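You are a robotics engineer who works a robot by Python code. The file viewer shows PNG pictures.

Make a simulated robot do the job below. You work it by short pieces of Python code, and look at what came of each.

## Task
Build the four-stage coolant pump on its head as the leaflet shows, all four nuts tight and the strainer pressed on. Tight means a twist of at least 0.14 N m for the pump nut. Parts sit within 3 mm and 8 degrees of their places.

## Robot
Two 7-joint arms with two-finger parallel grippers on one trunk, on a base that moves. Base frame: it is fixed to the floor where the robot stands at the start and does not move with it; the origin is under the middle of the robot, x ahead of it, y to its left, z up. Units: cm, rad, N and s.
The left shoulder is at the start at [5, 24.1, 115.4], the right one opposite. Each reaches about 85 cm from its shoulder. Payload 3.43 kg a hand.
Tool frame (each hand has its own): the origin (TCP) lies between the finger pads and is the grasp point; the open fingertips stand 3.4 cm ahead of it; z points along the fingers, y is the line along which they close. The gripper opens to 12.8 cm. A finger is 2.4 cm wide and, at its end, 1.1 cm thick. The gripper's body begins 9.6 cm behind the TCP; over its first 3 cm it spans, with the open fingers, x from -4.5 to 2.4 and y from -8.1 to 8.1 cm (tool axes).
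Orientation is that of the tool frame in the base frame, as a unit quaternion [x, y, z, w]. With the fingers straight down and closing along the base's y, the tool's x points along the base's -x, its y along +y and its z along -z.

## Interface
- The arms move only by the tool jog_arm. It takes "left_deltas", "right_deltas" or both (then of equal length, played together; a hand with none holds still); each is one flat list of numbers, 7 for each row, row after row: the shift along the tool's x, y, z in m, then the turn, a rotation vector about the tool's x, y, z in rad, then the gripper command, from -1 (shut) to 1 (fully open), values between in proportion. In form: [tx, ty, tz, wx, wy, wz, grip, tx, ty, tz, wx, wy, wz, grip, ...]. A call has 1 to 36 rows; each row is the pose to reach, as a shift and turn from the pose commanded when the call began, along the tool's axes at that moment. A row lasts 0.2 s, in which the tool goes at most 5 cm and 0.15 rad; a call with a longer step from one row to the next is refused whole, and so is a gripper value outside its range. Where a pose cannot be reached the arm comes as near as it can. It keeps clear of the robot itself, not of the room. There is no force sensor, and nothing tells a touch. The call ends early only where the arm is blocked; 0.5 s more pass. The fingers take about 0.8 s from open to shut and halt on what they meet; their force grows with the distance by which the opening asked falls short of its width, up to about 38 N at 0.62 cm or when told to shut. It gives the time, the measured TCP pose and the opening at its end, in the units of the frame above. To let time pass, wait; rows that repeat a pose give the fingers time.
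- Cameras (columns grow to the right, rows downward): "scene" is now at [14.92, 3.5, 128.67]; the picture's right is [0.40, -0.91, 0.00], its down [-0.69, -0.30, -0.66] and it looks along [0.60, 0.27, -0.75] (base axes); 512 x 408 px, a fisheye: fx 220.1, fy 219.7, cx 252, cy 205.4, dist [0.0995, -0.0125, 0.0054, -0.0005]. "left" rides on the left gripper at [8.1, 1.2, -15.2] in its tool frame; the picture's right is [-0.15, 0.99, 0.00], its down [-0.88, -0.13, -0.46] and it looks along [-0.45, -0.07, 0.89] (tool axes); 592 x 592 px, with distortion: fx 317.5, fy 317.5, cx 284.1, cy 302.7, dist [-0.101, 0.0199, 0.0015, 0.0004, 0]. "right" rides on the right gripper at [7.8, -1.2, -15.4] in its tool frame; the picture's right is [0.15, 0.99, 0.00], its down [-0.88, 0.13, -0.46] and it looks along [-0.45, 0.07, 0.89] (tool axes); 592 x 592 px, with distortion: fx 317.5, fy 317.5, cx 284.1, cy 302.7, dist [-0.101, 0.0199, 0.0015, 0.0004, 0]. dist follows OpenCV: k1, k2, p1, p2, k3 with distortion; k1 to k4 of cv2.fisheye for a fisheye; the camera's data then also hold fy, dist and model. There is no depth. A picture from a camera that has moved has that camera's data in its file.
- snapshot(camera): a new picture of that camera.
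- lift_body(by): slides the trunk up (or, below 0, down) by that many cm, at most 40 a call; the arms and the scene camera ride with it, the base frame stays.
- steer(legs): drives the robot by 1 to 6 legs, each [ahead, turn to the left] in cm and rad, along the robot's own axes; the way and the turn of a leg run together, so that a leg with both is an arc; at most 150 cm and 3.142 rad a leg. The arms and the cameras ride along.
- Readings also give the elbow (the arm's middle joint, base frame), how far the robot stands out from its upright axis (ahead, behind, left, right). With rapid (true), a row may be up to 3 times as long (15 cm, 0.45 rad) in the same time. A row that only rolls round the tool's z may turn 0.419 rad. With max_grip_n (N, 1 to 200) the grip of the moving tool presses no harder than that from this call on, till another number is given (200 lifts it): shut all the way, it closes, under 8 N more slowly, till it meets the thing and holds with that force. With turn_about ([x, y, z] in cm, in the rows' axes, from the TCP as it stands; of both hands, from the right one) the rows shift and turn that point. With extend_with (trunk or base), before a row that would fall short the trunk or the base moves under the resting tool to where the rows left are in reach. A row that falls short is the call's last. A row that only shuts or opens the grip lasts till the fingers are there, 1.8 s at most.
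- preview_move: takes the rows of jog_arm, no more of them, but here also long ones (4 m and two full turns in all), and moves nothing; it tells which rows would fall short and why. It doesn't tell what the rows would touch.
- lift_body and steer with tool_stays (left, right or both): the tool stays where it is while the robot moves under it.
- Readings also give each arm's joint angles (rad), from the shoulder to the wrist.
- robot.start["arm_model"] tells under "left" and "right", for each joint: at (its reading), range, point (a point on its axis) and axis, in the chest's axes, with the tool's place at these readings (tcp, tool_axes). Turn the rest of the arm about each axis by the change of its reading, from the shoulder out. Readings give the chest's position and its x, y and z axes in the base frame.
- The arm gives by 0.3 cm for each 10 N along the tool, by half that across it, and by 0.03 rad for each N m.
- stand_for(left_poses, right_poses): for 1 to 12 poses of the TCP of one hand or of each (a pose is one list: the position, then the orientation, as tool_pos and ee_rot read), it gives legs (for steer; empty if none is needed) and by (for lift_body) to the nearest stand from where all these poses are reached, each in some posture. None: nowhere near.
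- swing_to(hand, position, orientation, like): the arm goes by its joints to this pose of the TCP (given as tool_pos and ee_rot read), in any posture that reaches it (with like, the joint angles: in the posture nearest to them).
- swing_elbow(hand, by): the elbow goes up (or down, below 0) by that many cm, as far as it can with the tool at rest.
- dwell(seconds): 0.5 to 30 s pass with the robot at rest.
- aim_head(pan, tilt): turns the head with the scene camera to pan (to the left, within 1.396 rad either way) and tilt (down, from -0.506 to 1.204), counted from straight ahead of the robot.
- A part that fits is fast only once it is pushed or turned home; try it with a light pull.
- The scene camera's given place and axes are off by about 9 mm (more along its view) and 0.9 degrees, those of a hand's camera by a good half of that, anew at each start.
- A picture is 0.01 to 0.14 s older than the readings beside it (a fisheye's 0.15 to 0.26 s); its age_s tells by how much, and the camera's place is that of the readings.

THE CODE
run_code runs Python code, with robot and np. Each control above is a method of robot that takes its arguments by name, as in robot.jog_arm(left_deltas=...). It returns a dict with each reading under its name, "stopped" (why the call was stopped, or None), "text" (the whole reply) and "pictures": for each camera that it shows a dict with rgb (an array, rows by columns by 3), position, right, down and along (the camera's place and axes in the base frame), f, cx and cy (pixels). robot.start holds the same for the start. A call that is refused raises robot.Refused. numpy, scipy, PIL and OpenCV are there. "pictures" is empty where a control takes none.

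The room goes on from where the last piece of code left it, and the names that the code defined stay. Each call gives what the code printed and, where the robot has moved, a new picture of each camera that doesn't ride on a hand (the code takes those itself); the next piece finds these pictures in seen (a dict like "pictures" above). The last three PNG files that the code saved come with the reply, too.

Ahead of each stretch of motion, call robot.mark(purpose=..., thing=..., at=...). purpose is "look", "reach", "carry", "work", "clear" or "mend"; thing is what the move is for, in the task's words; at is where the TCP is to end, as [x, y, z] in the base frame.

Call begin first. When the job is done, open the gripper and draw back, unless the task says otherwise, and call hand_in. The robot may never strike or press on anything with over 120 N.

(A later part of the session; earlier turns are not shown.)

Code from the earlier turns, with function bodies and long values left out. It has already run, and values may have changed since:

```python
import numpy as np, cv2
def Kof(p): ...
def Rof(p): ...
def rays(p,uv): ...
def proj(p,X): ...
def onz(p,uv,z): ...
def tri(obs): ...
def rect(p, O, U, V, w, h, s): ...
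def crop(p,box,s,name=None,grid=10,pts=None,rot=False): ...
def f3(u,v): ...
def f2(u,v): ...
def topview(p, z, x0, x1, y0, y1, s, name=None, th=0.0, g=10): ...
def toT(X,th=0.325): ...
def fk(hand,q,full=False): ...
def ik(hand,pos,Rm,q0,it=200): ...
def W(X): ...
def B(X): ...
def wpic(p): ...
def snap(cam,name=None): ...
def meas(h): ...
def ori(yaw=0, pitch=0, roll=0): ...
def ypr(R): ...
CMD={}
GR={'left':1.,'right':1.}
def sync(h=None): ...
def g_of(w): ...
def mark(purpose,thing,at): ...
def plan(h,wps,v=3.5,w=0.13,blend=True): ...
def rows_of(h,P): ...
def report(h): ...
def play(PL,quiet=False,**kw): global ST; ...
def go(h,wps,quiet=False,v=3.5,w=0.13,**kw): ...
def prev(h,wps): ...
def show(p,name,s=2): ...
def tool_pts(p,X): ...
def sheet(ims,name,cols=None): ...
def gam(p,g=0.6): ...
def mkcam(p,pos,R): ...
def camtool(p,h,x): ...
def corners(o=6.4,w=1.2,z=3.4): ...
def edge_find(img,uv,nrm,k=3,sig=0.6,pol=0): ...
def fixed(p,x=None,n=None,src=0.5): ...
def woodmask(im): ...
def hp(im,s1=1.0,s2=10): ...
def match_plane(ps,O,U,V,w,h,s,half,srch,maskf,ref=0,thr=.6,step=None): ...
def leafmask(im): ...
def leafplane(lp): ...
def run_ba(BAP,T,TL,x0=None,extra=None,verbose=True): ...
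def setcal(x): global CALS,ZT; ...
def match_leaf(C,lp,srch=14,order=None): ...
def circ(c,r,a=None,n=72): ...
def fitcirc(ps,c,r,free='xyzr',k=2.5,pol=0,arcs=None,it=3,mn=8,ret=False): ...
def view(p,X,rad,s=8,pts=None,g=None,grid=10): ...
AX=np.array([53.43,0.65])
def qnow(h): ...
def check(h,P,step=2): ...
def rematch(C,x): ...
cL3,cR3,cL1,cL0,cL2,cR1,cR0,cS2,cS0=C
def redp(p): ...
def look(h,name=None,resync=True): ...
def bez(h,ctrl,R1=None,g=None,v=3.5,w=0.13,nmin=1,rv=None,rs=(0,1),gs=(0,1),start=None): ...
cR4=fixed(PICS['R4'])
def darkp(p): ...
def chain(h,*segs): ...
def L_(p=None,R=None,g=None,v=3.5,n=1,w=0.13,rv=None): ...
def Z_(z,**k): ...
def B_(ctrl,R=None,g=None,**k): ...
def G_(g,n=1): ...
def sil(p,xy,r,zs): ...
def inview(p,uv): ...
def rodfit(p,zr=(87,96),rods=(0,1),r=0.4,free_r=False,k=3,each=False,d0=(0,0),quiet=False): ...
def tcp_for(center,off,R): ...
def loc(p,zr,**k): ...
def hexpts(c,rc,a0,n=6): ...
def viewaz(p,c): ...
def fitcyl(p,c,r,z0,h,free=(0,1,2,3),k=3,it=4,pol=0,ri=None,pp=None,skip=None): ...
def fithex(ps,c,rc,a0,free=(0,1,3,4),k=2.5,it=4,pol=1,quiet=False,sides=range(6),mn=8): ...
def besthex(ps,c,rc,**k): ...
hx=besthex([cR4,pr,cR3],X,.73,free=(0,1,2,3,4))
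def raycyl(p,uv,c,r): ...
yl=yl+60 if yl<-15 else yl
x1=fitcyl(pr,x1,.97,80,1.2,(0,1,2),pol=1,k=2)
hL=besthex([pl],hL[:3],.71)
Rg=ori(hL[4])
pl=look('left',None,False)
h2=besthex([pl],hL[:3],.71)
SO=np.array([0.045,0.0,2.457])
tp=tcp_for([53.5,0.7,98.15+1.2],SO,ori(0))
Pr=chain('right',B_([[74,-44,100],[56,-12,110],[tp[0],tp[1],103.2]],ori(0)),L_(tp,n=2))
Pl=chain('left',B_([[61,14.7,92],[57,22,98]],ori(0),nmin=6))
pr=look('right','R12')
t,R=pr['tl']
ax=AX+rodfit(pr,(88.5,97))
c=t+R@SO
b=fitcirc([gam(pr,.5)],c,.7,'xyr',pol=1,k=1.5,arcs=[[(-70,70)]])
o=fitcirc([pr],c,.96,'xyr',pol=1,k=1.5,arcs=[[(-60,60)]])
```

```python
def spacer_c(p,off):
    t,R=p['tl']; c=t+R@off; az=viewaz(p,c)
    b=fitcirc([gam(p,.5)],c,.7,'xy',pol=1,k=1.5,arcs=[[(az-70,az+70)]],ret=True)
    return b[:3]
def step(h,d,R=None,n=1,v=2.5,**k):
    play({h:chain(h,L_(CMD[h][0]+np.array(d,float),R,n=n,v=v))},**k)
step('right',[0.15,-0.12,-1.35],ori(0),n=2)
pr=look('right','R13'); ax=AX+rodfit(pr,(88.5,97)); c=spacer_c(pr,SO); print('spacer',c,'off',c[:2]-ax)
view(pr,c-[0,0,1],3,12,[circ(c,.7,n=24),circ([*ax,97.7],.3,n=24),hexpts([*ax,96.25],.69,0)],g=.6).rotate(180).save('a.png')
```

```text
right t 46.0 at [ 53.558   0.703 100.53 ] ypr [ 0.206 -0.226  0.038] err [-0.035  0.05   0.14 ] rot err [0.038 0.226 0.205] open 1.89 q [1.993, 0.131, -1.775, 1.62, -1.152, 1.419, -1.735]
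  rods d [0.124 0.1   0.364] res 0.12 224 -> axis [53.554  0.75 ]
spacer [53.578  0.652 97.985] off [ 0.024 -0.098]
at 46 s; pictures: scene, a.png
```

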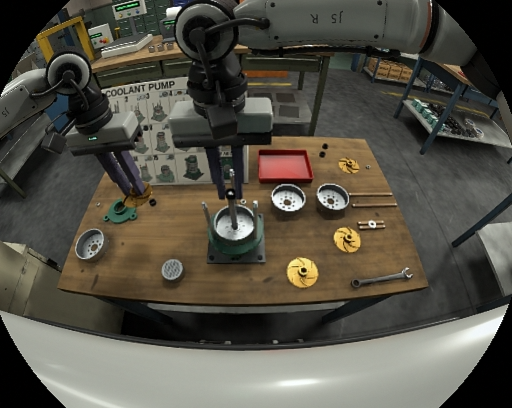

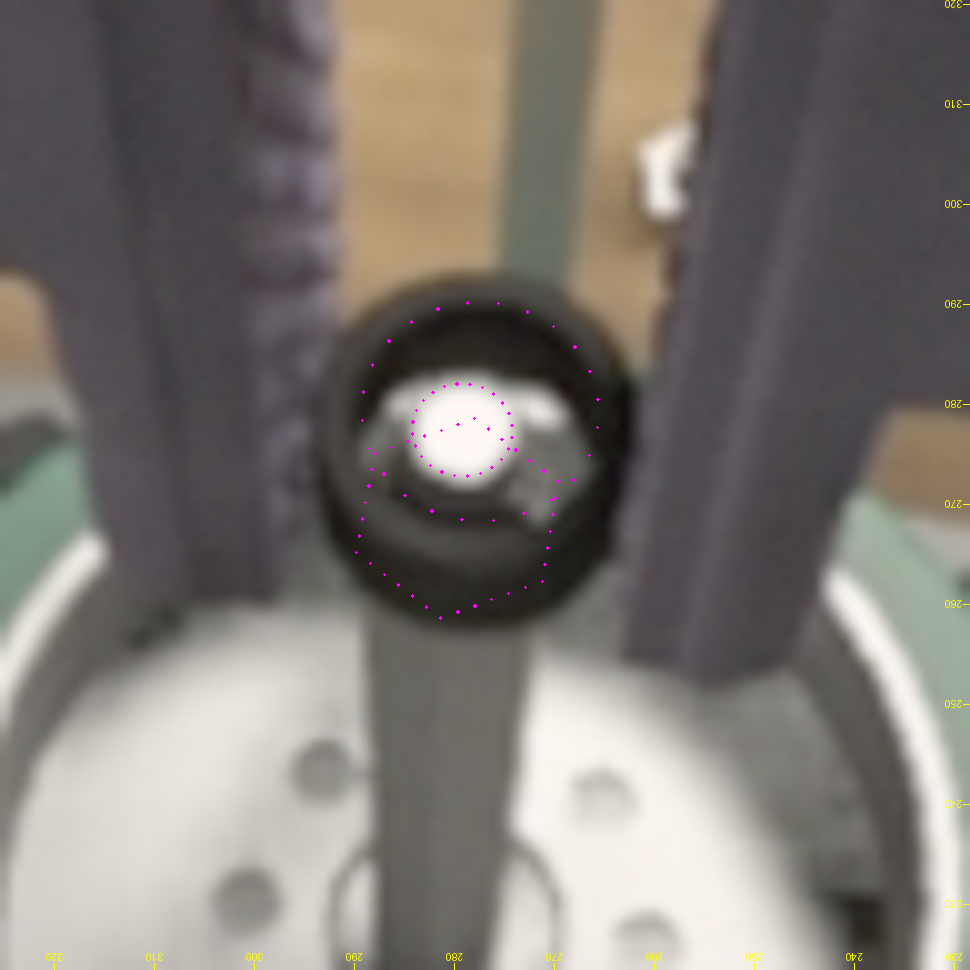

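```python
step('right',[-0.02,0.08,-0.2],n=1,quiet=True)
step('right',[0,0,-1.6],n=4)
pr=look('right','R14',False); ax=AX+rodfit(pr,(88.5,96)); t,R=pr['tl']; c=t+R@SO; print('pred',c,'off',c[:2]-ax)
view(pr,c-[0,0,0],3,12,[circ(c,.7,n=24),circ(c,.97,n=24),circ([*ax,97.7],.3,n=24)],g=.6).rotate(180).save('a.png')
```

```text
right t 47.6 at [53.621  0.702 98.71 ] ypr [ 0.205 -0.113  0.019] err [ 0.03  -0.052  0.068] rot err [-0.05   0.064  0.006] open 1.89 q [1.983, 0.122, -1.813, 1.628, -1.162, 1.374, -1.731]
  rods d [0.155 0.003 0.366] res 0.1 200 -> axis [53.585  0.653]
pred [53.645  0.672 96.214] off [0.06  0.019]
at 48 s; pictures: scene, a.png
```

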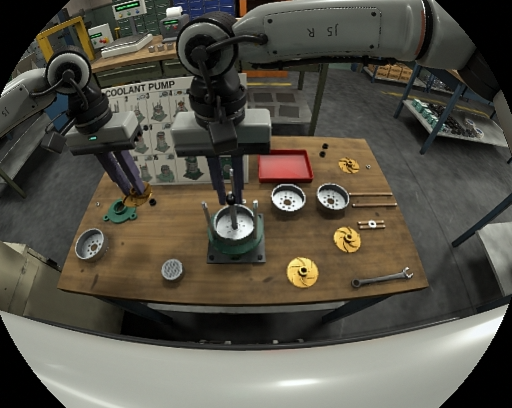

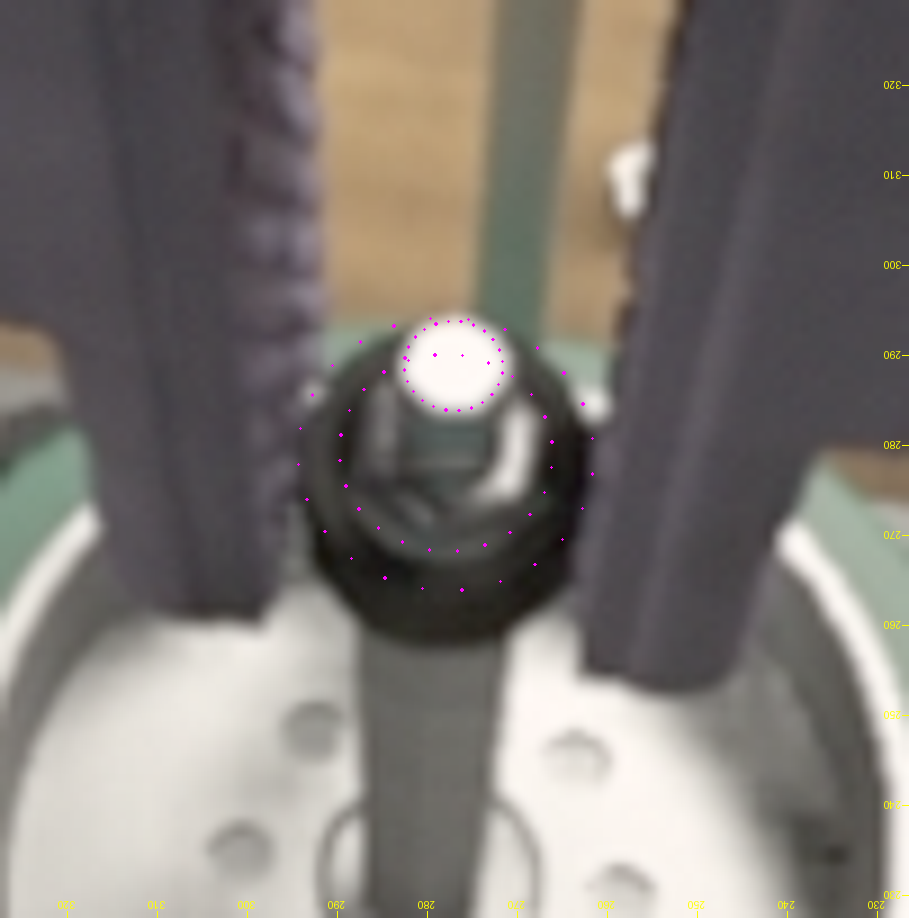

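```python
t=CMD['right'][0]
play({'right':chain('right',L_([t[0]-0.03,t[1]-0.03,90],v=2.2),Z_(89.05,n=2))})
mark('clear','spacer',[53.6,0.7,102.3])
play({'right':chain('right',G_(g_of(3.0)))})
pr=look('right','R15',False); ax=AX+rodfit(pr,(88.5,92))
zz=fitcirc([pr],[*ax,86.5],.97,'zr',pol=1,k=2.5,arcs=[[(-80,-45),(45,80)]])
view(pr,[*ax,86],3,12,[circ([*ax,86.45],.97,n=24),circ([*ax,85.3],.97,n=24)],g=.6).rotate(180).save('a.png')
```

```text
right t 49.2 at [53.576  0.665 88.95 ] ypr [ 0.319  0.226 -0.038] err [ 0.016 -0.06  -0.1  ] rot err [-0.106 -0.275  0.119] open 1.89 q [1.827, 0.091, -1.937, 1.66, -1.337, 1.216, -1.665]
right t 50.0 at [53.567  0.668 88.94 ] ypr [ 0.319  0.226 -0.038] err [ 0.006 -0.056 -0.11 ] rot err [-0.106 -0.275  0.119] open 3.01 q [1.827, 0.091, -1.937, 1.66, -1.337, 1.216, -1.667]
  rods d [0.135 0.062 0.378] res 0.08 96 -> axis [53.565  0.712]
  circ [53.565  0.712 86.074  1.064] med res 0.36 24
at 50 s; pictures: scene, a.png
```

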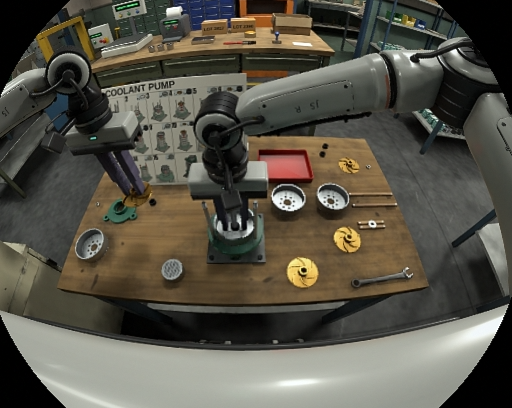

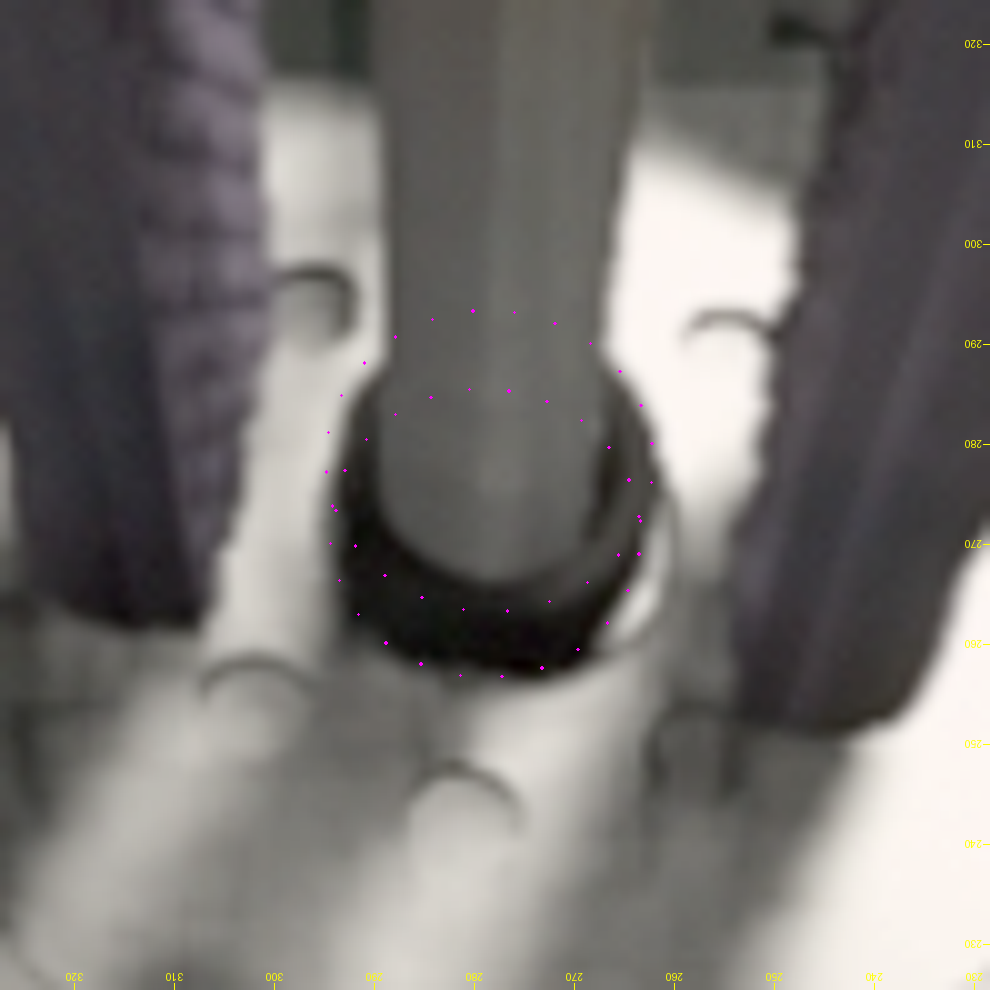

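```python
pl=look('left'); t,R=pl['tl']
h2=besthex([pl],t+R@[.065,.0,2.79],.72); IO=R.T@(h2[:3]-t); IA=h2[4]-ypr(R)[0]; print(IO,IA)
hub=fitcirc([pl],h2[:3],1.03,'xyr',arcs=[[(-50,50),(130,230)]],k=1.5)
Rl=ori(-IA); tp=tcp_for([53.45,0.72,98.2+1.6],IO,Rl)
Pr=chain('right',Z_(101.9,v=3.3),B_([[54,0,105],[63,-22,103],[64.2,-25.35,89]],ori(-25),g_of(10.6),gs=(.15,.8),rs=(.2,1)))
hold=lambda h,n:[(CMD[h][0],CMD[h][1],GR[h])]*n
Pl=hold('left',9)+chain('left',B_([[56,17,105],[tp[0],tp[1],104.3]],Rl),L_(tp,n=2))
for a,b in zip(Pr+[Pr[-1]]*9,Pl): print(a[0].round(0),b[0].round(0))
mark('carry','impeller',tp)
play({'right':Pr,'left':Pl})
pl=look('left','L9'); t,R=pl['tl']; ax=AX+rodfit(pl,(88.5,97))
h2=besthex([pl],t+R@IO,.72); print('off',h2[:2]-ax)
view(pl,h2[:3]-[0,0,1],6,14,[hexpts(h2[:3],h2[3],h2[4]),pl['dbg']]).rotate(180).save('a.png')
```

```text
hex [56.998 21.928 95.132  0.729 -0.151] res 0.09
[ 0.061 -0.003  2.79 ] -0.3532039680054916
  circ [56.997 21.932 95.132  1.032] med res 0.12 60
[54.  1. 92.] [57. 22. 98.]
[54.  1. 95.] [57. 22. 98.]
[54.  1. 99.] [57. 22. 98.]
[ 54.   1. 102.] [57. 22. 98.]
[ 54.  -1. 103.] [57. 22. 98.]
[ 55.  -4. 103.] [57. 22. 98.]
[ 56.  -6. 103.] [57. 22. 98.]
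[ 58.  -9. 103.] [57. 22. 98.]
[ 59. -12. 102.] [57. 22. 98.]
[ 60. -14. 101.] [ 57.  20. 100.]
[ 61. -17.  99.] [ 56.  18. 101.]
[ 62. -20.  98.] [ 56.  15. 103.]
[ 63. -22.  96.] [ 55.  12. 104.]
[ 63. -23.  94.] [ 55.   9. 104.]
[ 64. -25.  91.] [ 54.   6. 104.]
[ 64. -25.  89.] [ 54.   3. 104.]
[ 64. -25.  89.] [ 54.   1. 104.]
[ 64. -25.  89.] [ 54.   1. 103.]
[ 64. -25.  89.] [ 54.   1. 103.]
right t 54.2 at [ 64.225 -25.339  89.22 ] ypr [-24.638   0.132  -0.338] err [0.025 0.011 0.22 ] rot err [-0.362  0.022  0.362] open 10.63 q [1.829, 0.698, -2.03, 1.588, -1.377, 1.286, -1.894]
left t 54.2 at [ 53.35    0.806 102.65 ] ypr [0.092 0.019 0.113] err [-0.162  0.082  0.06 ] rot err [ 0.113 -0.018 -0.261] open 2.12 q [1.869, 0.332, -1.566, 1.754, -1.276, 1.621, -1.709]
  rods d [-0.026  0.019  0.379] res 0.08 208 -> axis [53.404  0.669]
  hex [53.266  0.726 99.879  0.724 -0.388] res 0.08
off [-0.139  0.057]
at 54 s; pictures: scene, a.png
```

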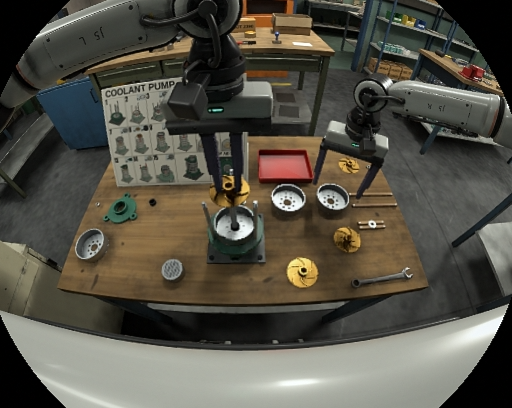

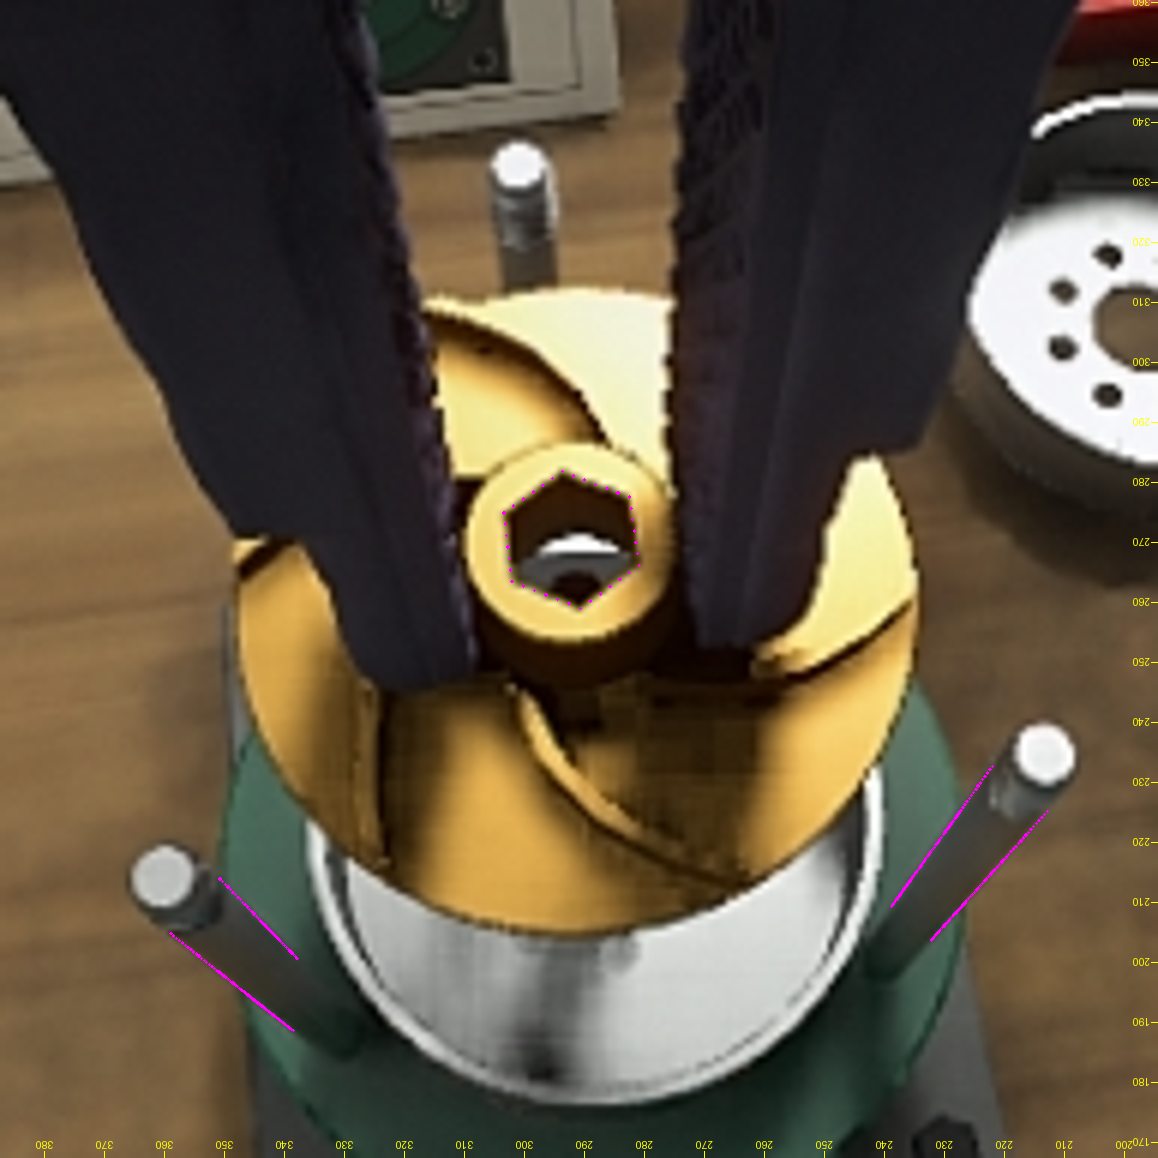

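```python
step('left',[0.14,-0.057,-1.5],ori(0.4),n=2)
pl=look('left','L10'); t,R=pl['tl']; ax=AX+rodfit(pl,(88.5,97))
h2=besthex([pl],t+R@IO,.72); print('off',h2[:2]-ax)
view(pl,h2[:3],2.5,10,[hexpts(h2[:3],h2[3],h2[4]),circ([*ax,97.7],.3,n=24)]).rotate(180).save('a.png')
```

```text
left t 55.0 at [ 53.684   0.702 101.13 ] ypr [0.677 0.019 0.113] err [ 0.216  0.031 -0.039] rot err [ 0.113 -0.018  0.277] open 2.12 q [1.843, 0.333, -1.585, 1.765, -1.304, 1.597, -1.696]
  rods d [0.105 0.014 0.377] res 0.08 216 -> axis [53.535  0.664]
  hex [53.551  0.691 98.339  0.728  0.201] res 0.09
off [0.016 0.028]
at 55 s; pictures: scene, a.png
```

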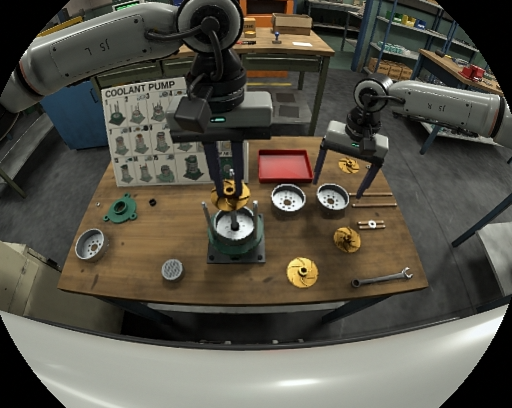

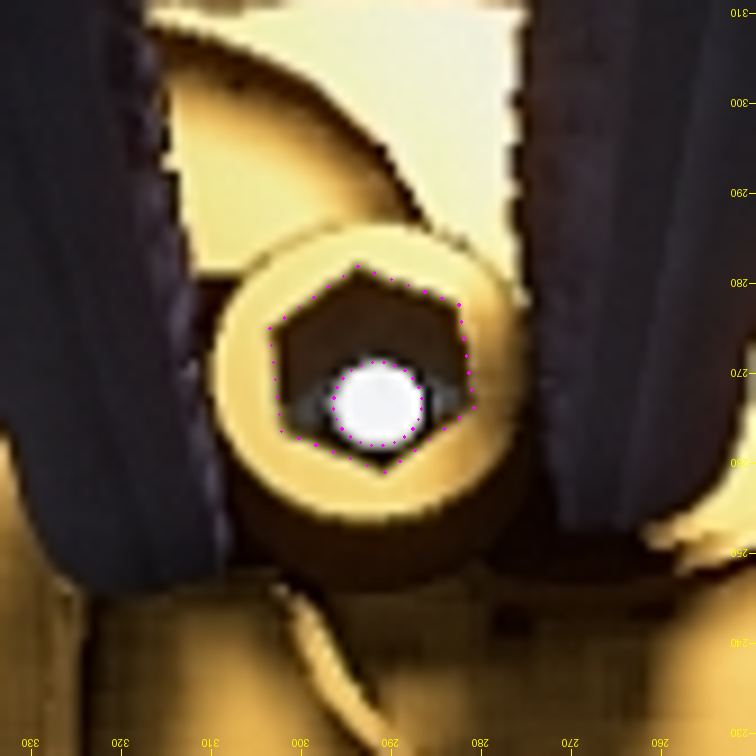

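```python
step('left',[-0.01,-0.02,-1.6],n=4)
pl=look('left','L11',False); t,R=pl['tl']; ax=AX+rodfit(pl,(88.5,96))
hub=fitcirc([pl],t+R@IO,1.04,'xy',arcs=[[(-40,-25),(25,40),(130,230)]],k=1.5); print(R.T@(hub[:3]-t),'off',hub[:2]-ax)
view(pl,t+R@IO,4,10,[hexpts(t+R@IO,.725,0),circ([*ax,97.7],.3,n=24)]).rotate(180).save('a.png')
```

```text
left t 56.2 at [53.532  0.722 99.56 ] ypr [0.677 0.132 0.093] err [-0.067  0.05   0.031] rot err [ 0.018 -0.059 -0.021] open 2.12 q [1.817, 0.335, -1.602, 1.778, -1.335, 1.573, -1.691]
  rods d [0.013 0.045 0.38 ] res 0.05 199 -> axis [53.443  0.695]
  circ [53.481  0.722 96.778  1.04 ] med res 0.08 42
[ 0.058 -0.     2.79 ] off [0.037 0.027]
at 56 s; pictures: scene, a.png
```

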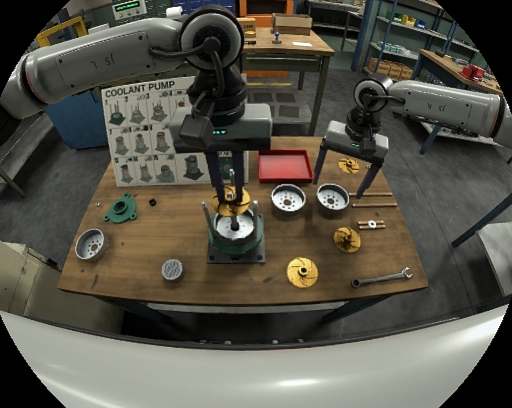

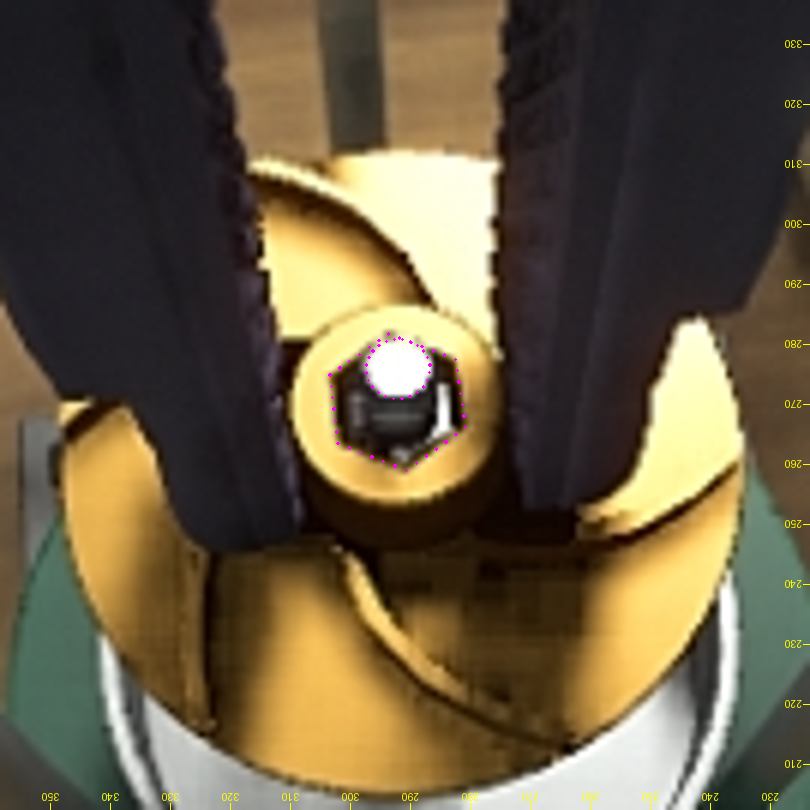

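```python
pr=look('right'); d=fitcirc([pr],[64.2,-25.35,82.8],4.5,'xyr',pol=-1); hh=fitcirc([pr],[64.2,-25.35,80.2],1.1,'xyr',pol=1)
tr=np.array([(d[0]+hh[0])/2,(d[1]+hh[1])/2,84.5])
t=CMD['left'][0]
play({'left':chain('left',L_([t[0]-0.03,t[1]-0.03,91.6],v=2.2),Z_(90.78,n=2)),'right':chain('right',L_(tr+[0,0,1],ori(-25),g_of(10.3),n=4),L_(tr,n=2))})
mark('clear','impeller',[53.5,0.7,102])
play({'left':chain('left',G_(g_of(3.2))),'right':chain('right',G_(g_of(7.8)))},max_grip_n=15)
pl=look('left','L12',False); t,R=pl['tl']; ax=AX+rodfit(pl,(88.5,93))
hub=fitcirc([pl],[*ax,88.0],1.04,'zr',arcs=[[(-70,-45),(45,70),(110,250)]],k=2)
dk=fitcirc([pl],[*ax,86.6],3.52,'zr',arcs=[[(150,210),(-50,-20),(20,50)]],k=2)
rim=fitcirc([pl],[*ax,87.95],4.47,'xyz',pol=-1,k=2); print('casing off',rim[:2]-ax)
view(pl,[*ax,88],6,12,[circ(hub[:3],hub[3]),circ(dk[:3],dk[3])]).rotate(180).save('a.png')
```

```text
circ [ 64.346 -25.361  82.8     4.485] med res 0.07 90
  circ [ 64.366 -25.375  80.2     1.106] med res 0.07 90
left t 58.2 at [53.58   0.674 90.84 ] ypr [0.676 0.152 0.206] err [0.01  0.032 0.06 ] rot err [ 0.131 -0.077 -0.021] open 2.12 q [1.688, 0.328, -1.73, 1.81, -1.492, 1.431, -1.663]
right t 58.2 at [ 64.313 -25.358  84.42 ] ypr [-25.096  -0.121   0.108] err [-0.043  0.01  -0.08 ] rot err [ 0.149  0.063 -0.096] open 10.81 q [1.737, 0.682, -2.047, 1.557, -1.426, 1.204, -1.888]
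left t 59.6 at [53.523  0.757 90.7  ] ypr [0.677 0.132 0.093] err [-0.046  0.115 -0.08 ] rot err [ 0.018 -0.059 -0.021] open 3.22 q [1.686, 0.328, -1.73, 1.81, -1.494, 1.429, -1.663]
right t 59.6 at [ 64.294 -25.352  84.42 ] ypr [-25.096  -0.121   0.108] err [-0.062  0.016 -0.08 ] rot err [ 0.149  0.063 -0.096] open 8.97 q [1.737, 0.684, -2.047, 1.559, -1.426, 1.204, -1.888]
  rods d [-0.01   0.042  0.383] res 0.11 120 -> axis [53.42   0.692]
  circ [53.42   0.692 88.059  1.04 ] med res 0.13 45
  circ [53.42   0.692 86.688  3.544] med res 0.09 30
  circ [53.409  0.61  87.936  4.47 ] med res 0.13 59
casing off [-0.011 -0.082]
at 60 s; pictures: scene, a.png
```

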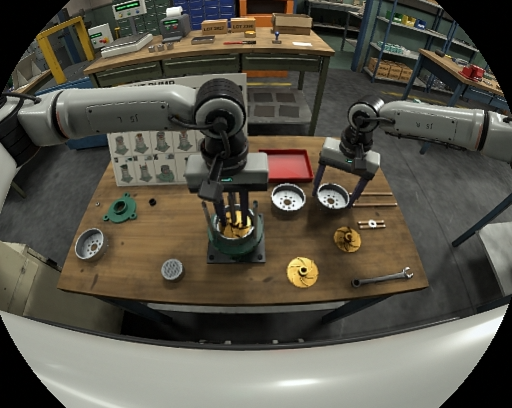

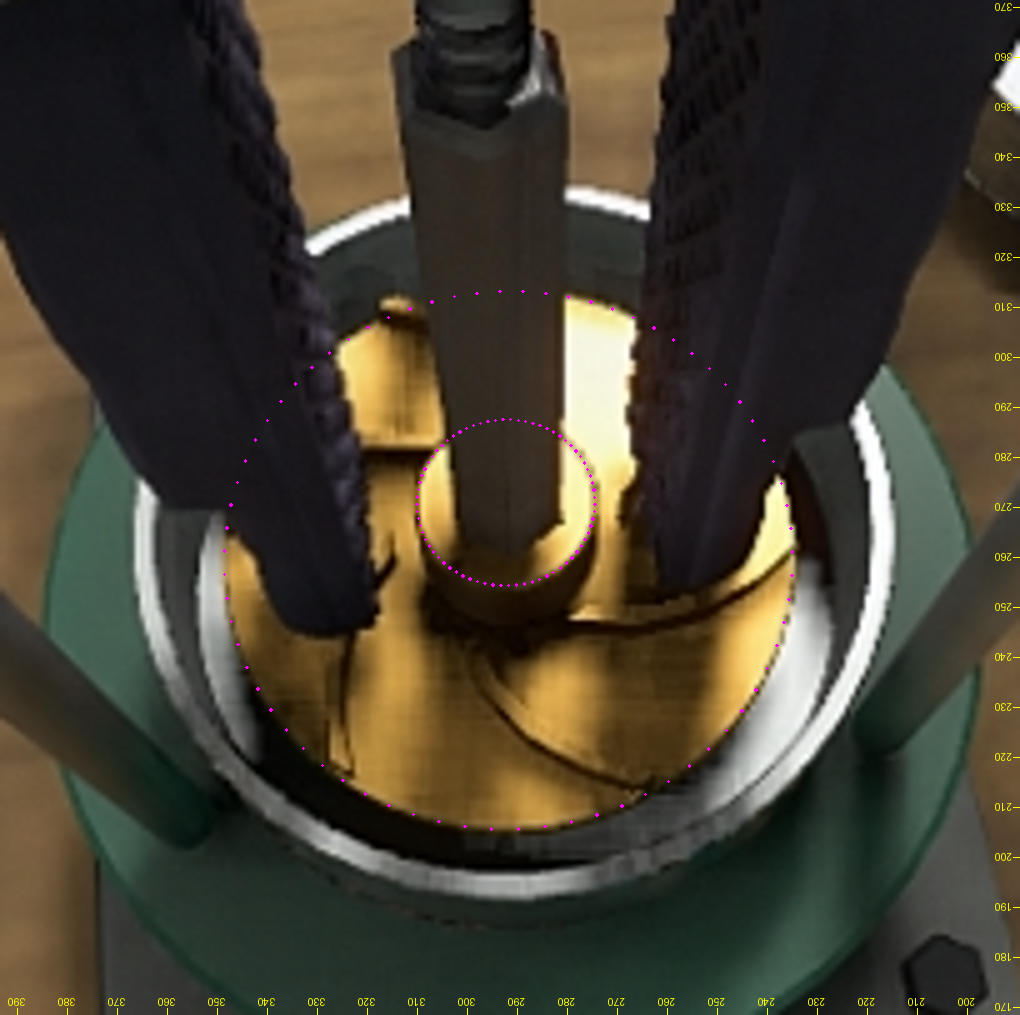

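```python
pr=look('right'); t,R=pr['tl']
d=fitcirc([pr],[64.35,-25.36,82.8],4.49,'xyr',pol=-1); hh=fitcirc([pr],[64.35,-25.36,80.2],1.1,'xyr',pol=1)
CD=R.T@(d[:3]-t); CDh=R.T@(hh[:3]-t); print(CD,CDh)
tp=tcp_for([53.5,0.7,99.3+2.8],CD,ori(0))
Pl=chain('left',Z_(101.9,v=3.7),B_([[54,2,105],[63,22,103],[64.45,25.1,88]],ori(0),g_of(3.4),rs=(.2,1)))
Pr=hold('right',3)+chain('right',B_([[64.3,-25.3,103],[58,-13,107],tp],ori(0)))
for a,b in zip(Pr,Pl+[Pl[-1]]*9): print(a[0].round(0),b[0].round(0),end=' | ')
mark('carry','stage casing',tp)
play({'right':Pr,'left':Pl})
pr=look('right','R16'); t,R=pr['tl']; ax=AX+rodfit(pr,(89,97))
d=fitcirc([pr],t+R@CD,4.49,'xyr',pol=-1); hh=fitcirc([pr],t+R@CDh,1.1,'xyr',pol=1); print('off',d[:2]-ax,hh[:2]-ax)
view(pr,[53.4,.65,99],8,12,[circ(d[:3],d[3]),pr['dbg']]).rotate(180).save('a.png')
pl=look('left','L13'); show(pl,'l.png',2)
```

```text
circ [ 64.37  -25.319  82.8     4.466] med res 0.08 84
  circ [ 64.398 -25.336  80.2     1.108] med res 0.11 90
[ 0.037 -0.002  1.633] [-0.001 -0.012  4.233]
[ 64. -25.  84.] [54.  1. 94.] | [ 64. -25.  84.] [54.  1. 96.] | [ 64. -25.  84.] [54.  1. 99.] | [ 64. -25.  87.] [ 54.   1. 102.] | [ 64. -25.  89.] [ 54.   3. 103.] | [ 64. -24.  92.] [ 55.   5. 103.] | [ 63. -24.  95.] [ 56.   7. 103.] | [ 63. -22.  98.] [ 58.  10. 102.] | [ 62. -20. 100.] [ 59.  13. 102.] | [ 61. -18. 102.] [ 60.  15. 100.] | [ 60. -15. 103.] [61. 18. 99.] | [ 58. -12. 104.] [62. 20. 97.] | [ 57.  -9. 105.] [63. 22. 95.] | [ 56.  -7. 105.] [64. 23. 93.] | [ 55.  -4. 105.] [64. 24. 90.] | [ 54.  -2. 104.] [64. 25. 88.] | [ 54.   1. 104.] [64. 25. 88.] | right t 63.5 at [ 53.503   0.637 103.79 ] ypr [-0.265  0.076 -0.245] err [-0.034 -0.065  0.057] rot err [-0.245 -0.075 -0.265] open 8.97 q [2.051, 0.129, -1.742, 1.583, -1.094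, 1.475, -1.749]
left t 63.5 at [64.468 25.242 87.93 ] ypr [-0.153  0.15   0.207] err [ 0.018  0.142 -0.07 ] rot err [ 0.207 -0.151 -0.152] open 3.35 q [1.592, 0.834, -1.719, 1.569, -1.56, 1.438, -2.412]
  rods d [0.139 0.043 0.367] res 0.11 207 -> axis [53.569  0.693]
  circ [ 53.578   0.61  102.077   4.464] med res 0.13 85
  circ [53.616  0.61  99.477  1.121] med res 0.09 90
off [ 0.009 -0.083] [ 0.047 -0.083]
at 63 s; pictures: scene, a.png, l.png
```

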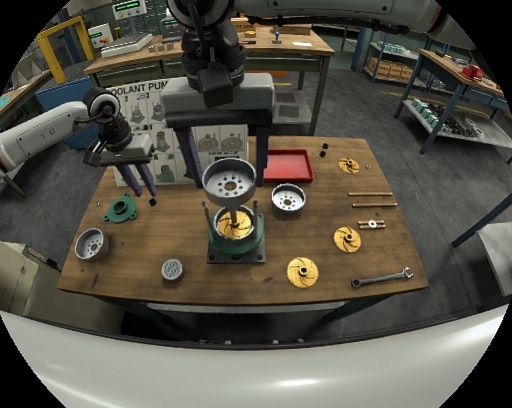

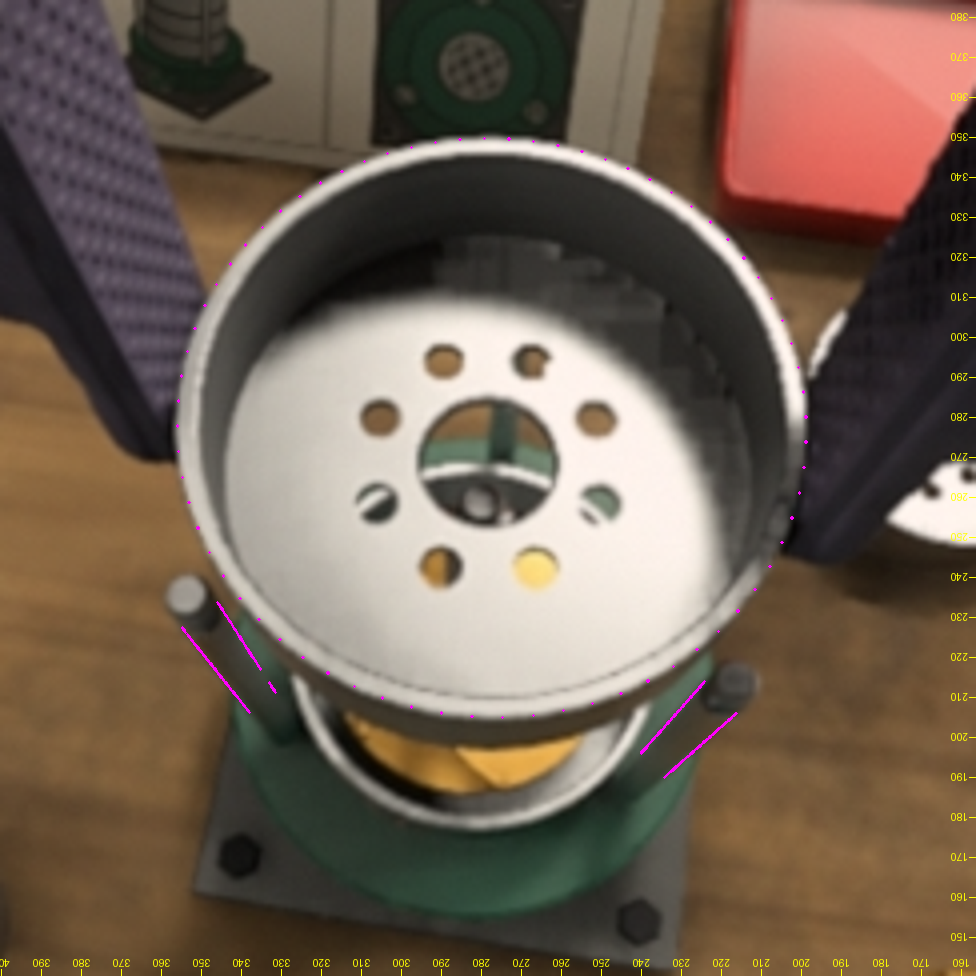

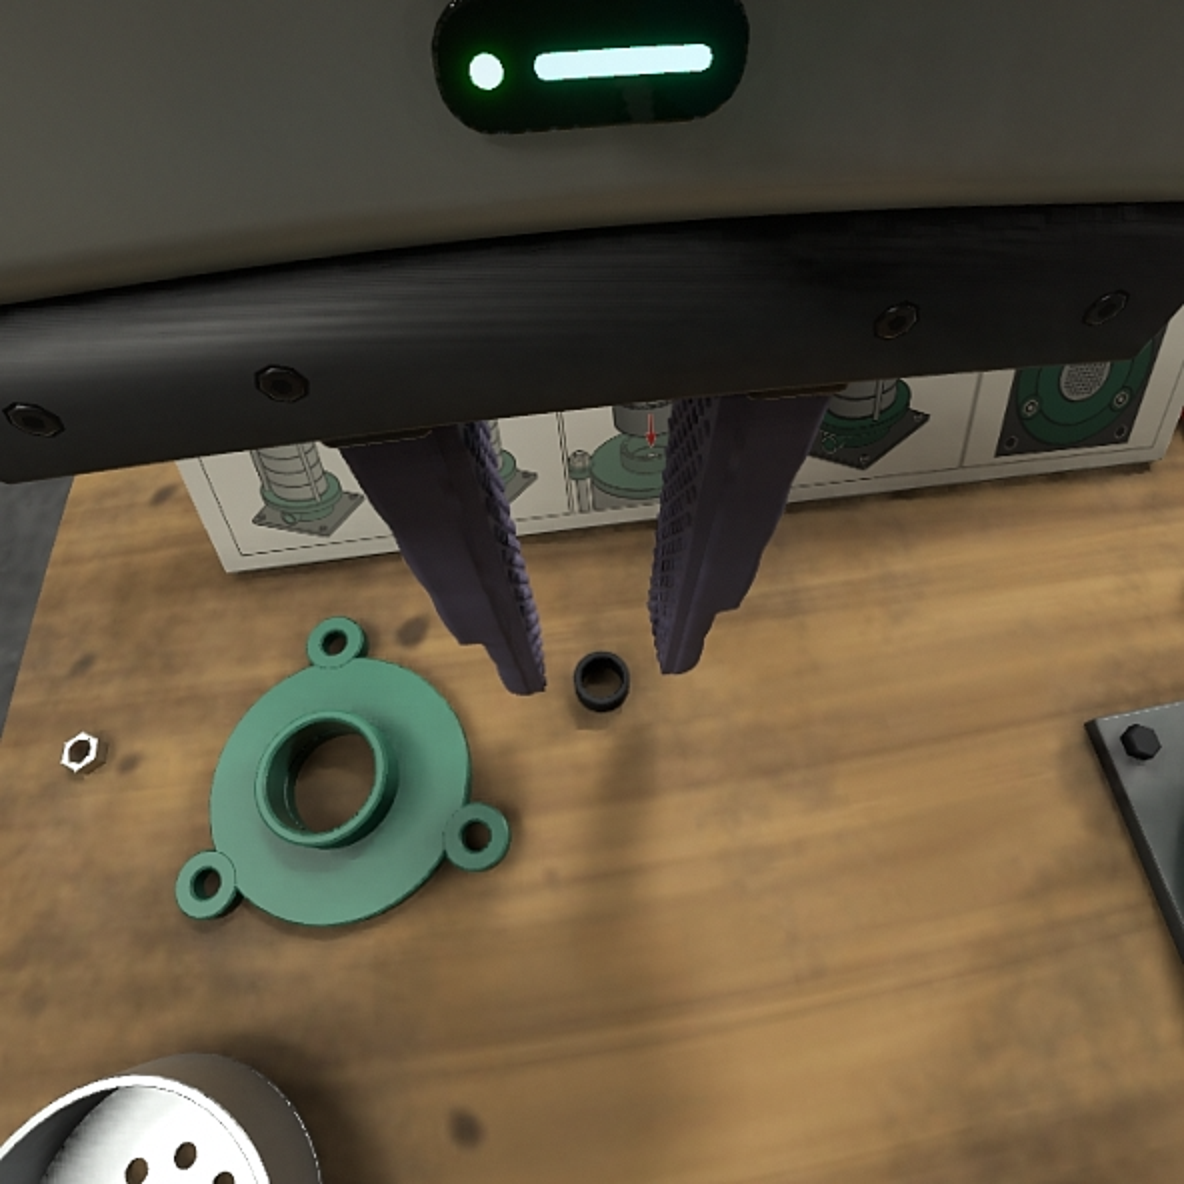

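```python
xs=fitcyl(pl,[64.45,25.1],.98,80,1.2,(0,1,2),pol=1,k=3)
tl_=np.array([xs[0],xs[1],83.68])
t=CMD['right'][0]; tz=t[2]-(d[2]-(87.94+2.8+0.5))
mark('carry','stage casing',[t[0],t[1],tz-.5])
play({'right':chain('right',L_(t+[-0.02,0.07,-0.8],ori(0)),Z_(tz,v=2.4)),'left':chain('left',L_(tl_+[0,0,1.2],ori(0),g_of(3.2),n=3),L_(tl_,n=2))})
def casing_check(h,off,offh,zr,name=None):
    p=look(h,name); t,R=p['tl']; ax=AX+rodfit(p,zr)
    d=fitcirc([p],t+R@off,4.468,'xyz',pol=-1); hh=fitcirc([p],t+R@offh,1.12,'xy',pol=1,k=1.5,arcs=[[(-100,-50),(50,100),(130,230)]])
    print('rim z',d[2],'off',d[:2]-ax,hh[:2]-ax,'in tool',R.T@(d[:3]-t)); return p,d,ax
pr,d,ax=casing_check('right',CD,CDh,(89,94),'R17')
view(pr,[53.4,.65,90],8,12,[circ(d[:3],d[3]),pr['dbg']]).rotate(180).save('a.png')
pl=look('left',None,False); t,R=pl['tl']; xs=fitcyl(pl,xs,.98,80,1.2,(0,1,2),pol=1,k=2); print(R.T@([xs[0],xs[1],81.2]-t))
```

```text
cyl [64.59  25.109  0.974  1.2    0.    80.   ] res 0.07
right t 65.3 at [53.372  0.84  92.78 ] ypr [ 0.318 -0.019 -0.113] err [-0.213  0.145 -0.093] rot err [-0.113  0.019  0.318] open 8.97 q [1.895, 0.103, -1.892, 1.662, -1.26, 1.269, -1.686]
left t 65.3 at [64.68  25.243 83.7  ] ypr [-0.02   0.057 -0.358] err [0.09  0.134 0.02 ] rot err [-0.358 -0.057 -0.021] open 3.22 q [1.511, 0.815, -1.738, 1.527, -1.6, 1.356, -2.424]
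  rods d [0.171 0.049 0.4  ] res 0.25 134 -> axis [53.601  0.699]
  circ [53.438  0.786 91.147  4.468] med res 0.1 82
  circ [53.457  0.776 88.579  1.12 ] med res 0.09 68
rim z 91.14740358355323 off [-0.164  0.088] [-0.144  0.077] in tool [ 0.024 -0.007  1.664]
  cyl [64.596 25.19   0.973  1.2    0.    80.   ] res 0.12
[0.058 0.039 2.549]
at 65 s; pictures: scene, a.png
```

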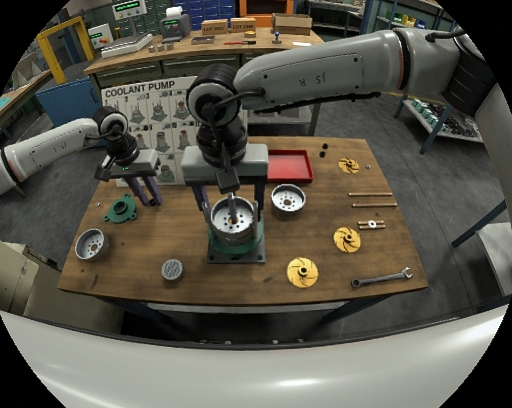

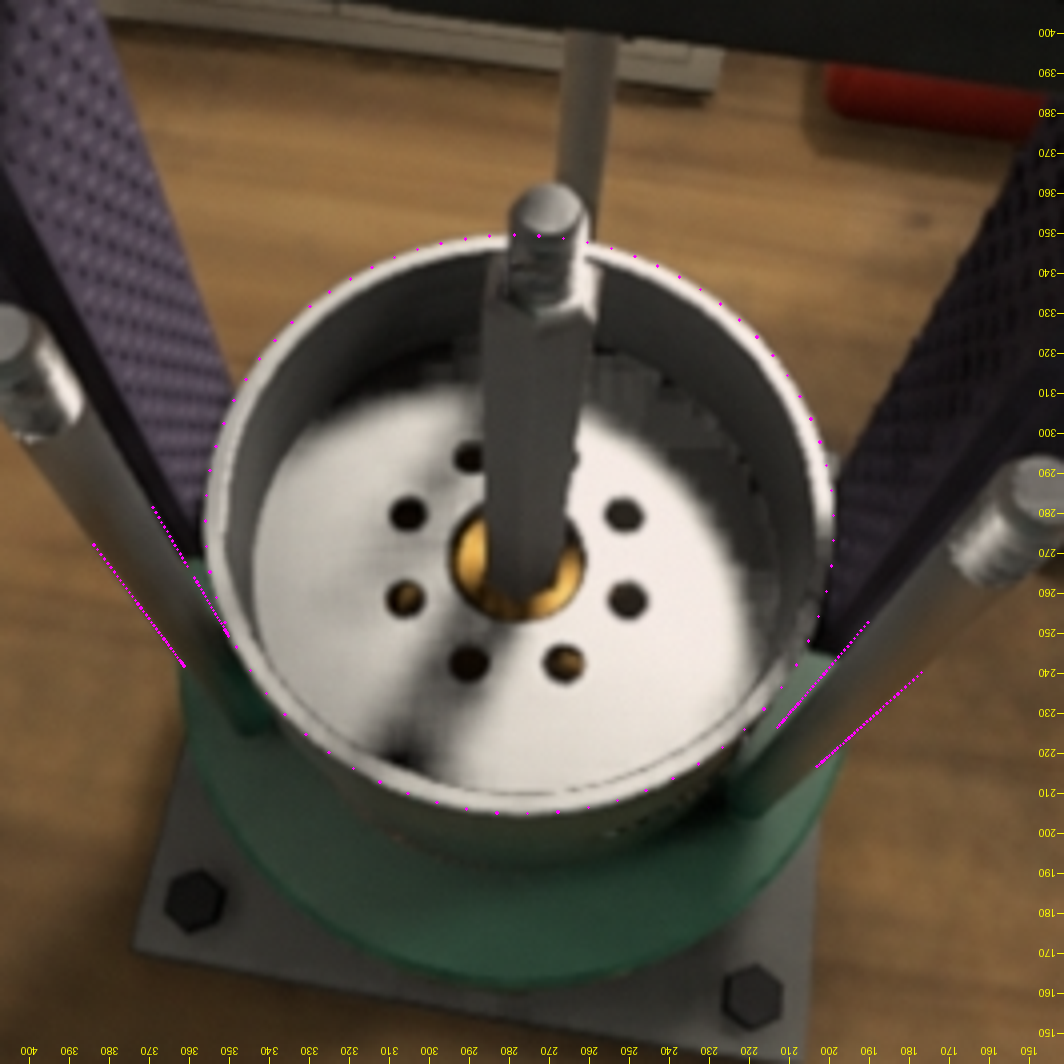

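```python
play({'right':chain('right',L_(CMD['right'][0]+[0.13,-0.07,-0.12])),'left':chain('left',G_(g_of(1.0)))},max_grip_n=15)
pr,d,ax=casing_check('right',CD,CDh,(89,95),'R18')
```

```text
right t 66.7 at [53.478  0.688 92.6  ] ypr [ 0.318 -0.019 -0.113] err [-0.114 -0.035 -0.092] rot err [-0.139 -0.033  0.123] open 8.97 q [1.892, 0.106, -1.894, 1.66, -1.262, 1.269, -1.691]
left t 66.7 at [64.651 25.253 83.7  ] ypr [ 0.431 -0.038 -0.226] err [0.062 0.144 0.02 ] rot err [-0.226  0.038  0.431] open 1.9 q [1.511, 0.815, -1.738, 1.527, -1.599, 1.356, -2.417]
  rods d [0.093 0.105 0.381] res 0.21 156 -> axis [53.523  0.755]
  circ [53.535  0.703 90.96   4.468] med res 0.11 83
  circ [53.557  0.713 88.381  1.12 ] med res 0.15 66
rim z 90.9596496939874 off [ 0.012 -0.053] [ 0.034 -0.043] in tool [ 0.025 -0.008  1.654]
at 67 s; pictures: scene
```

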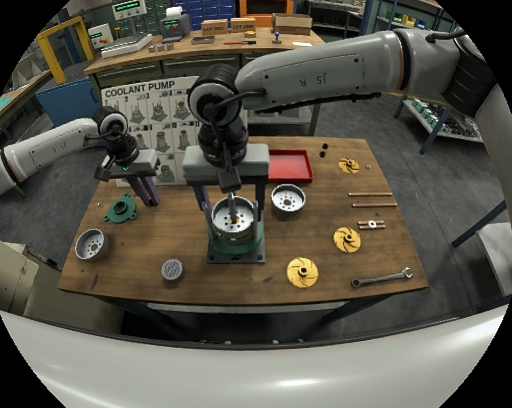

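```python
step('right',[-0.01,0.02,-0.42],n=2)
pr,d,ax=casing_check('right',CD,CDh,(89,95))
mark('clear','stage casing',[53.5,0.7,102.3])
play({'right':chain('right',G_(g_of(10.2)))})
pr,d,ax=casing_check('right',CD,CDh,(89,95),'R19')
view(pr,[53.4,.65,90],7,12,[circ(d[:3],d[3])]).rotate(180).save('a.png')
S=fixed(snap('scene')); view(S,[53.4,0.65,89],8,10,g=.7).save('b.png')
```

```text
right t 67.2 at [53.494  0.64  92.49 ] ypr [ 0.318 -0.113  0.019] err [-0.052 -0.088  0.296] rot err [-0.071  0.228  0.046] open 8.97 q [1.887, 0.103, -1.897, 1.656, -1.265, 1.265, -1.693]
  rods d [ 0.147 -0.003  0.377] res 0.14 155 -> axis [53.577  0.647]
  circ [53.627  0.675 90.901  4.468] med res 0.08 83
  circ [53.639  0.673 88.336  1.12 ] med res 0.2 68
rim z 90.90135738564649 off [0.05  0.028] [0.062 0.026] in tool [ 0.022 -0.006  1.667]
right t 68.0 at [53.764  0.749 92.33 ] ypr [ 0.318 -0.113  0.019] err [ 0.113  0.071 -0.238] rot err [-0.085  0.073  0.012] open 10.17 q [1.885, 0.103, -1.899, 1.655, -1.267, 1.264, -1.693]
  rods d [0.186 0.051 0.376] res 0.13 155 -> axis [53.616  0.701]
  circ [53.67   0.73  90.803  4.468] med res 0.09 86
  circ [53.721  0.742 88.124  1.12 ] med res 0.28 68
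rim z 90.80274990981195 off [0.053 0.029] [0.105 0.041] in tool [ 0.025 -0.009  1.555]
at 68 s; pictures: scene, a.png, b.png
```

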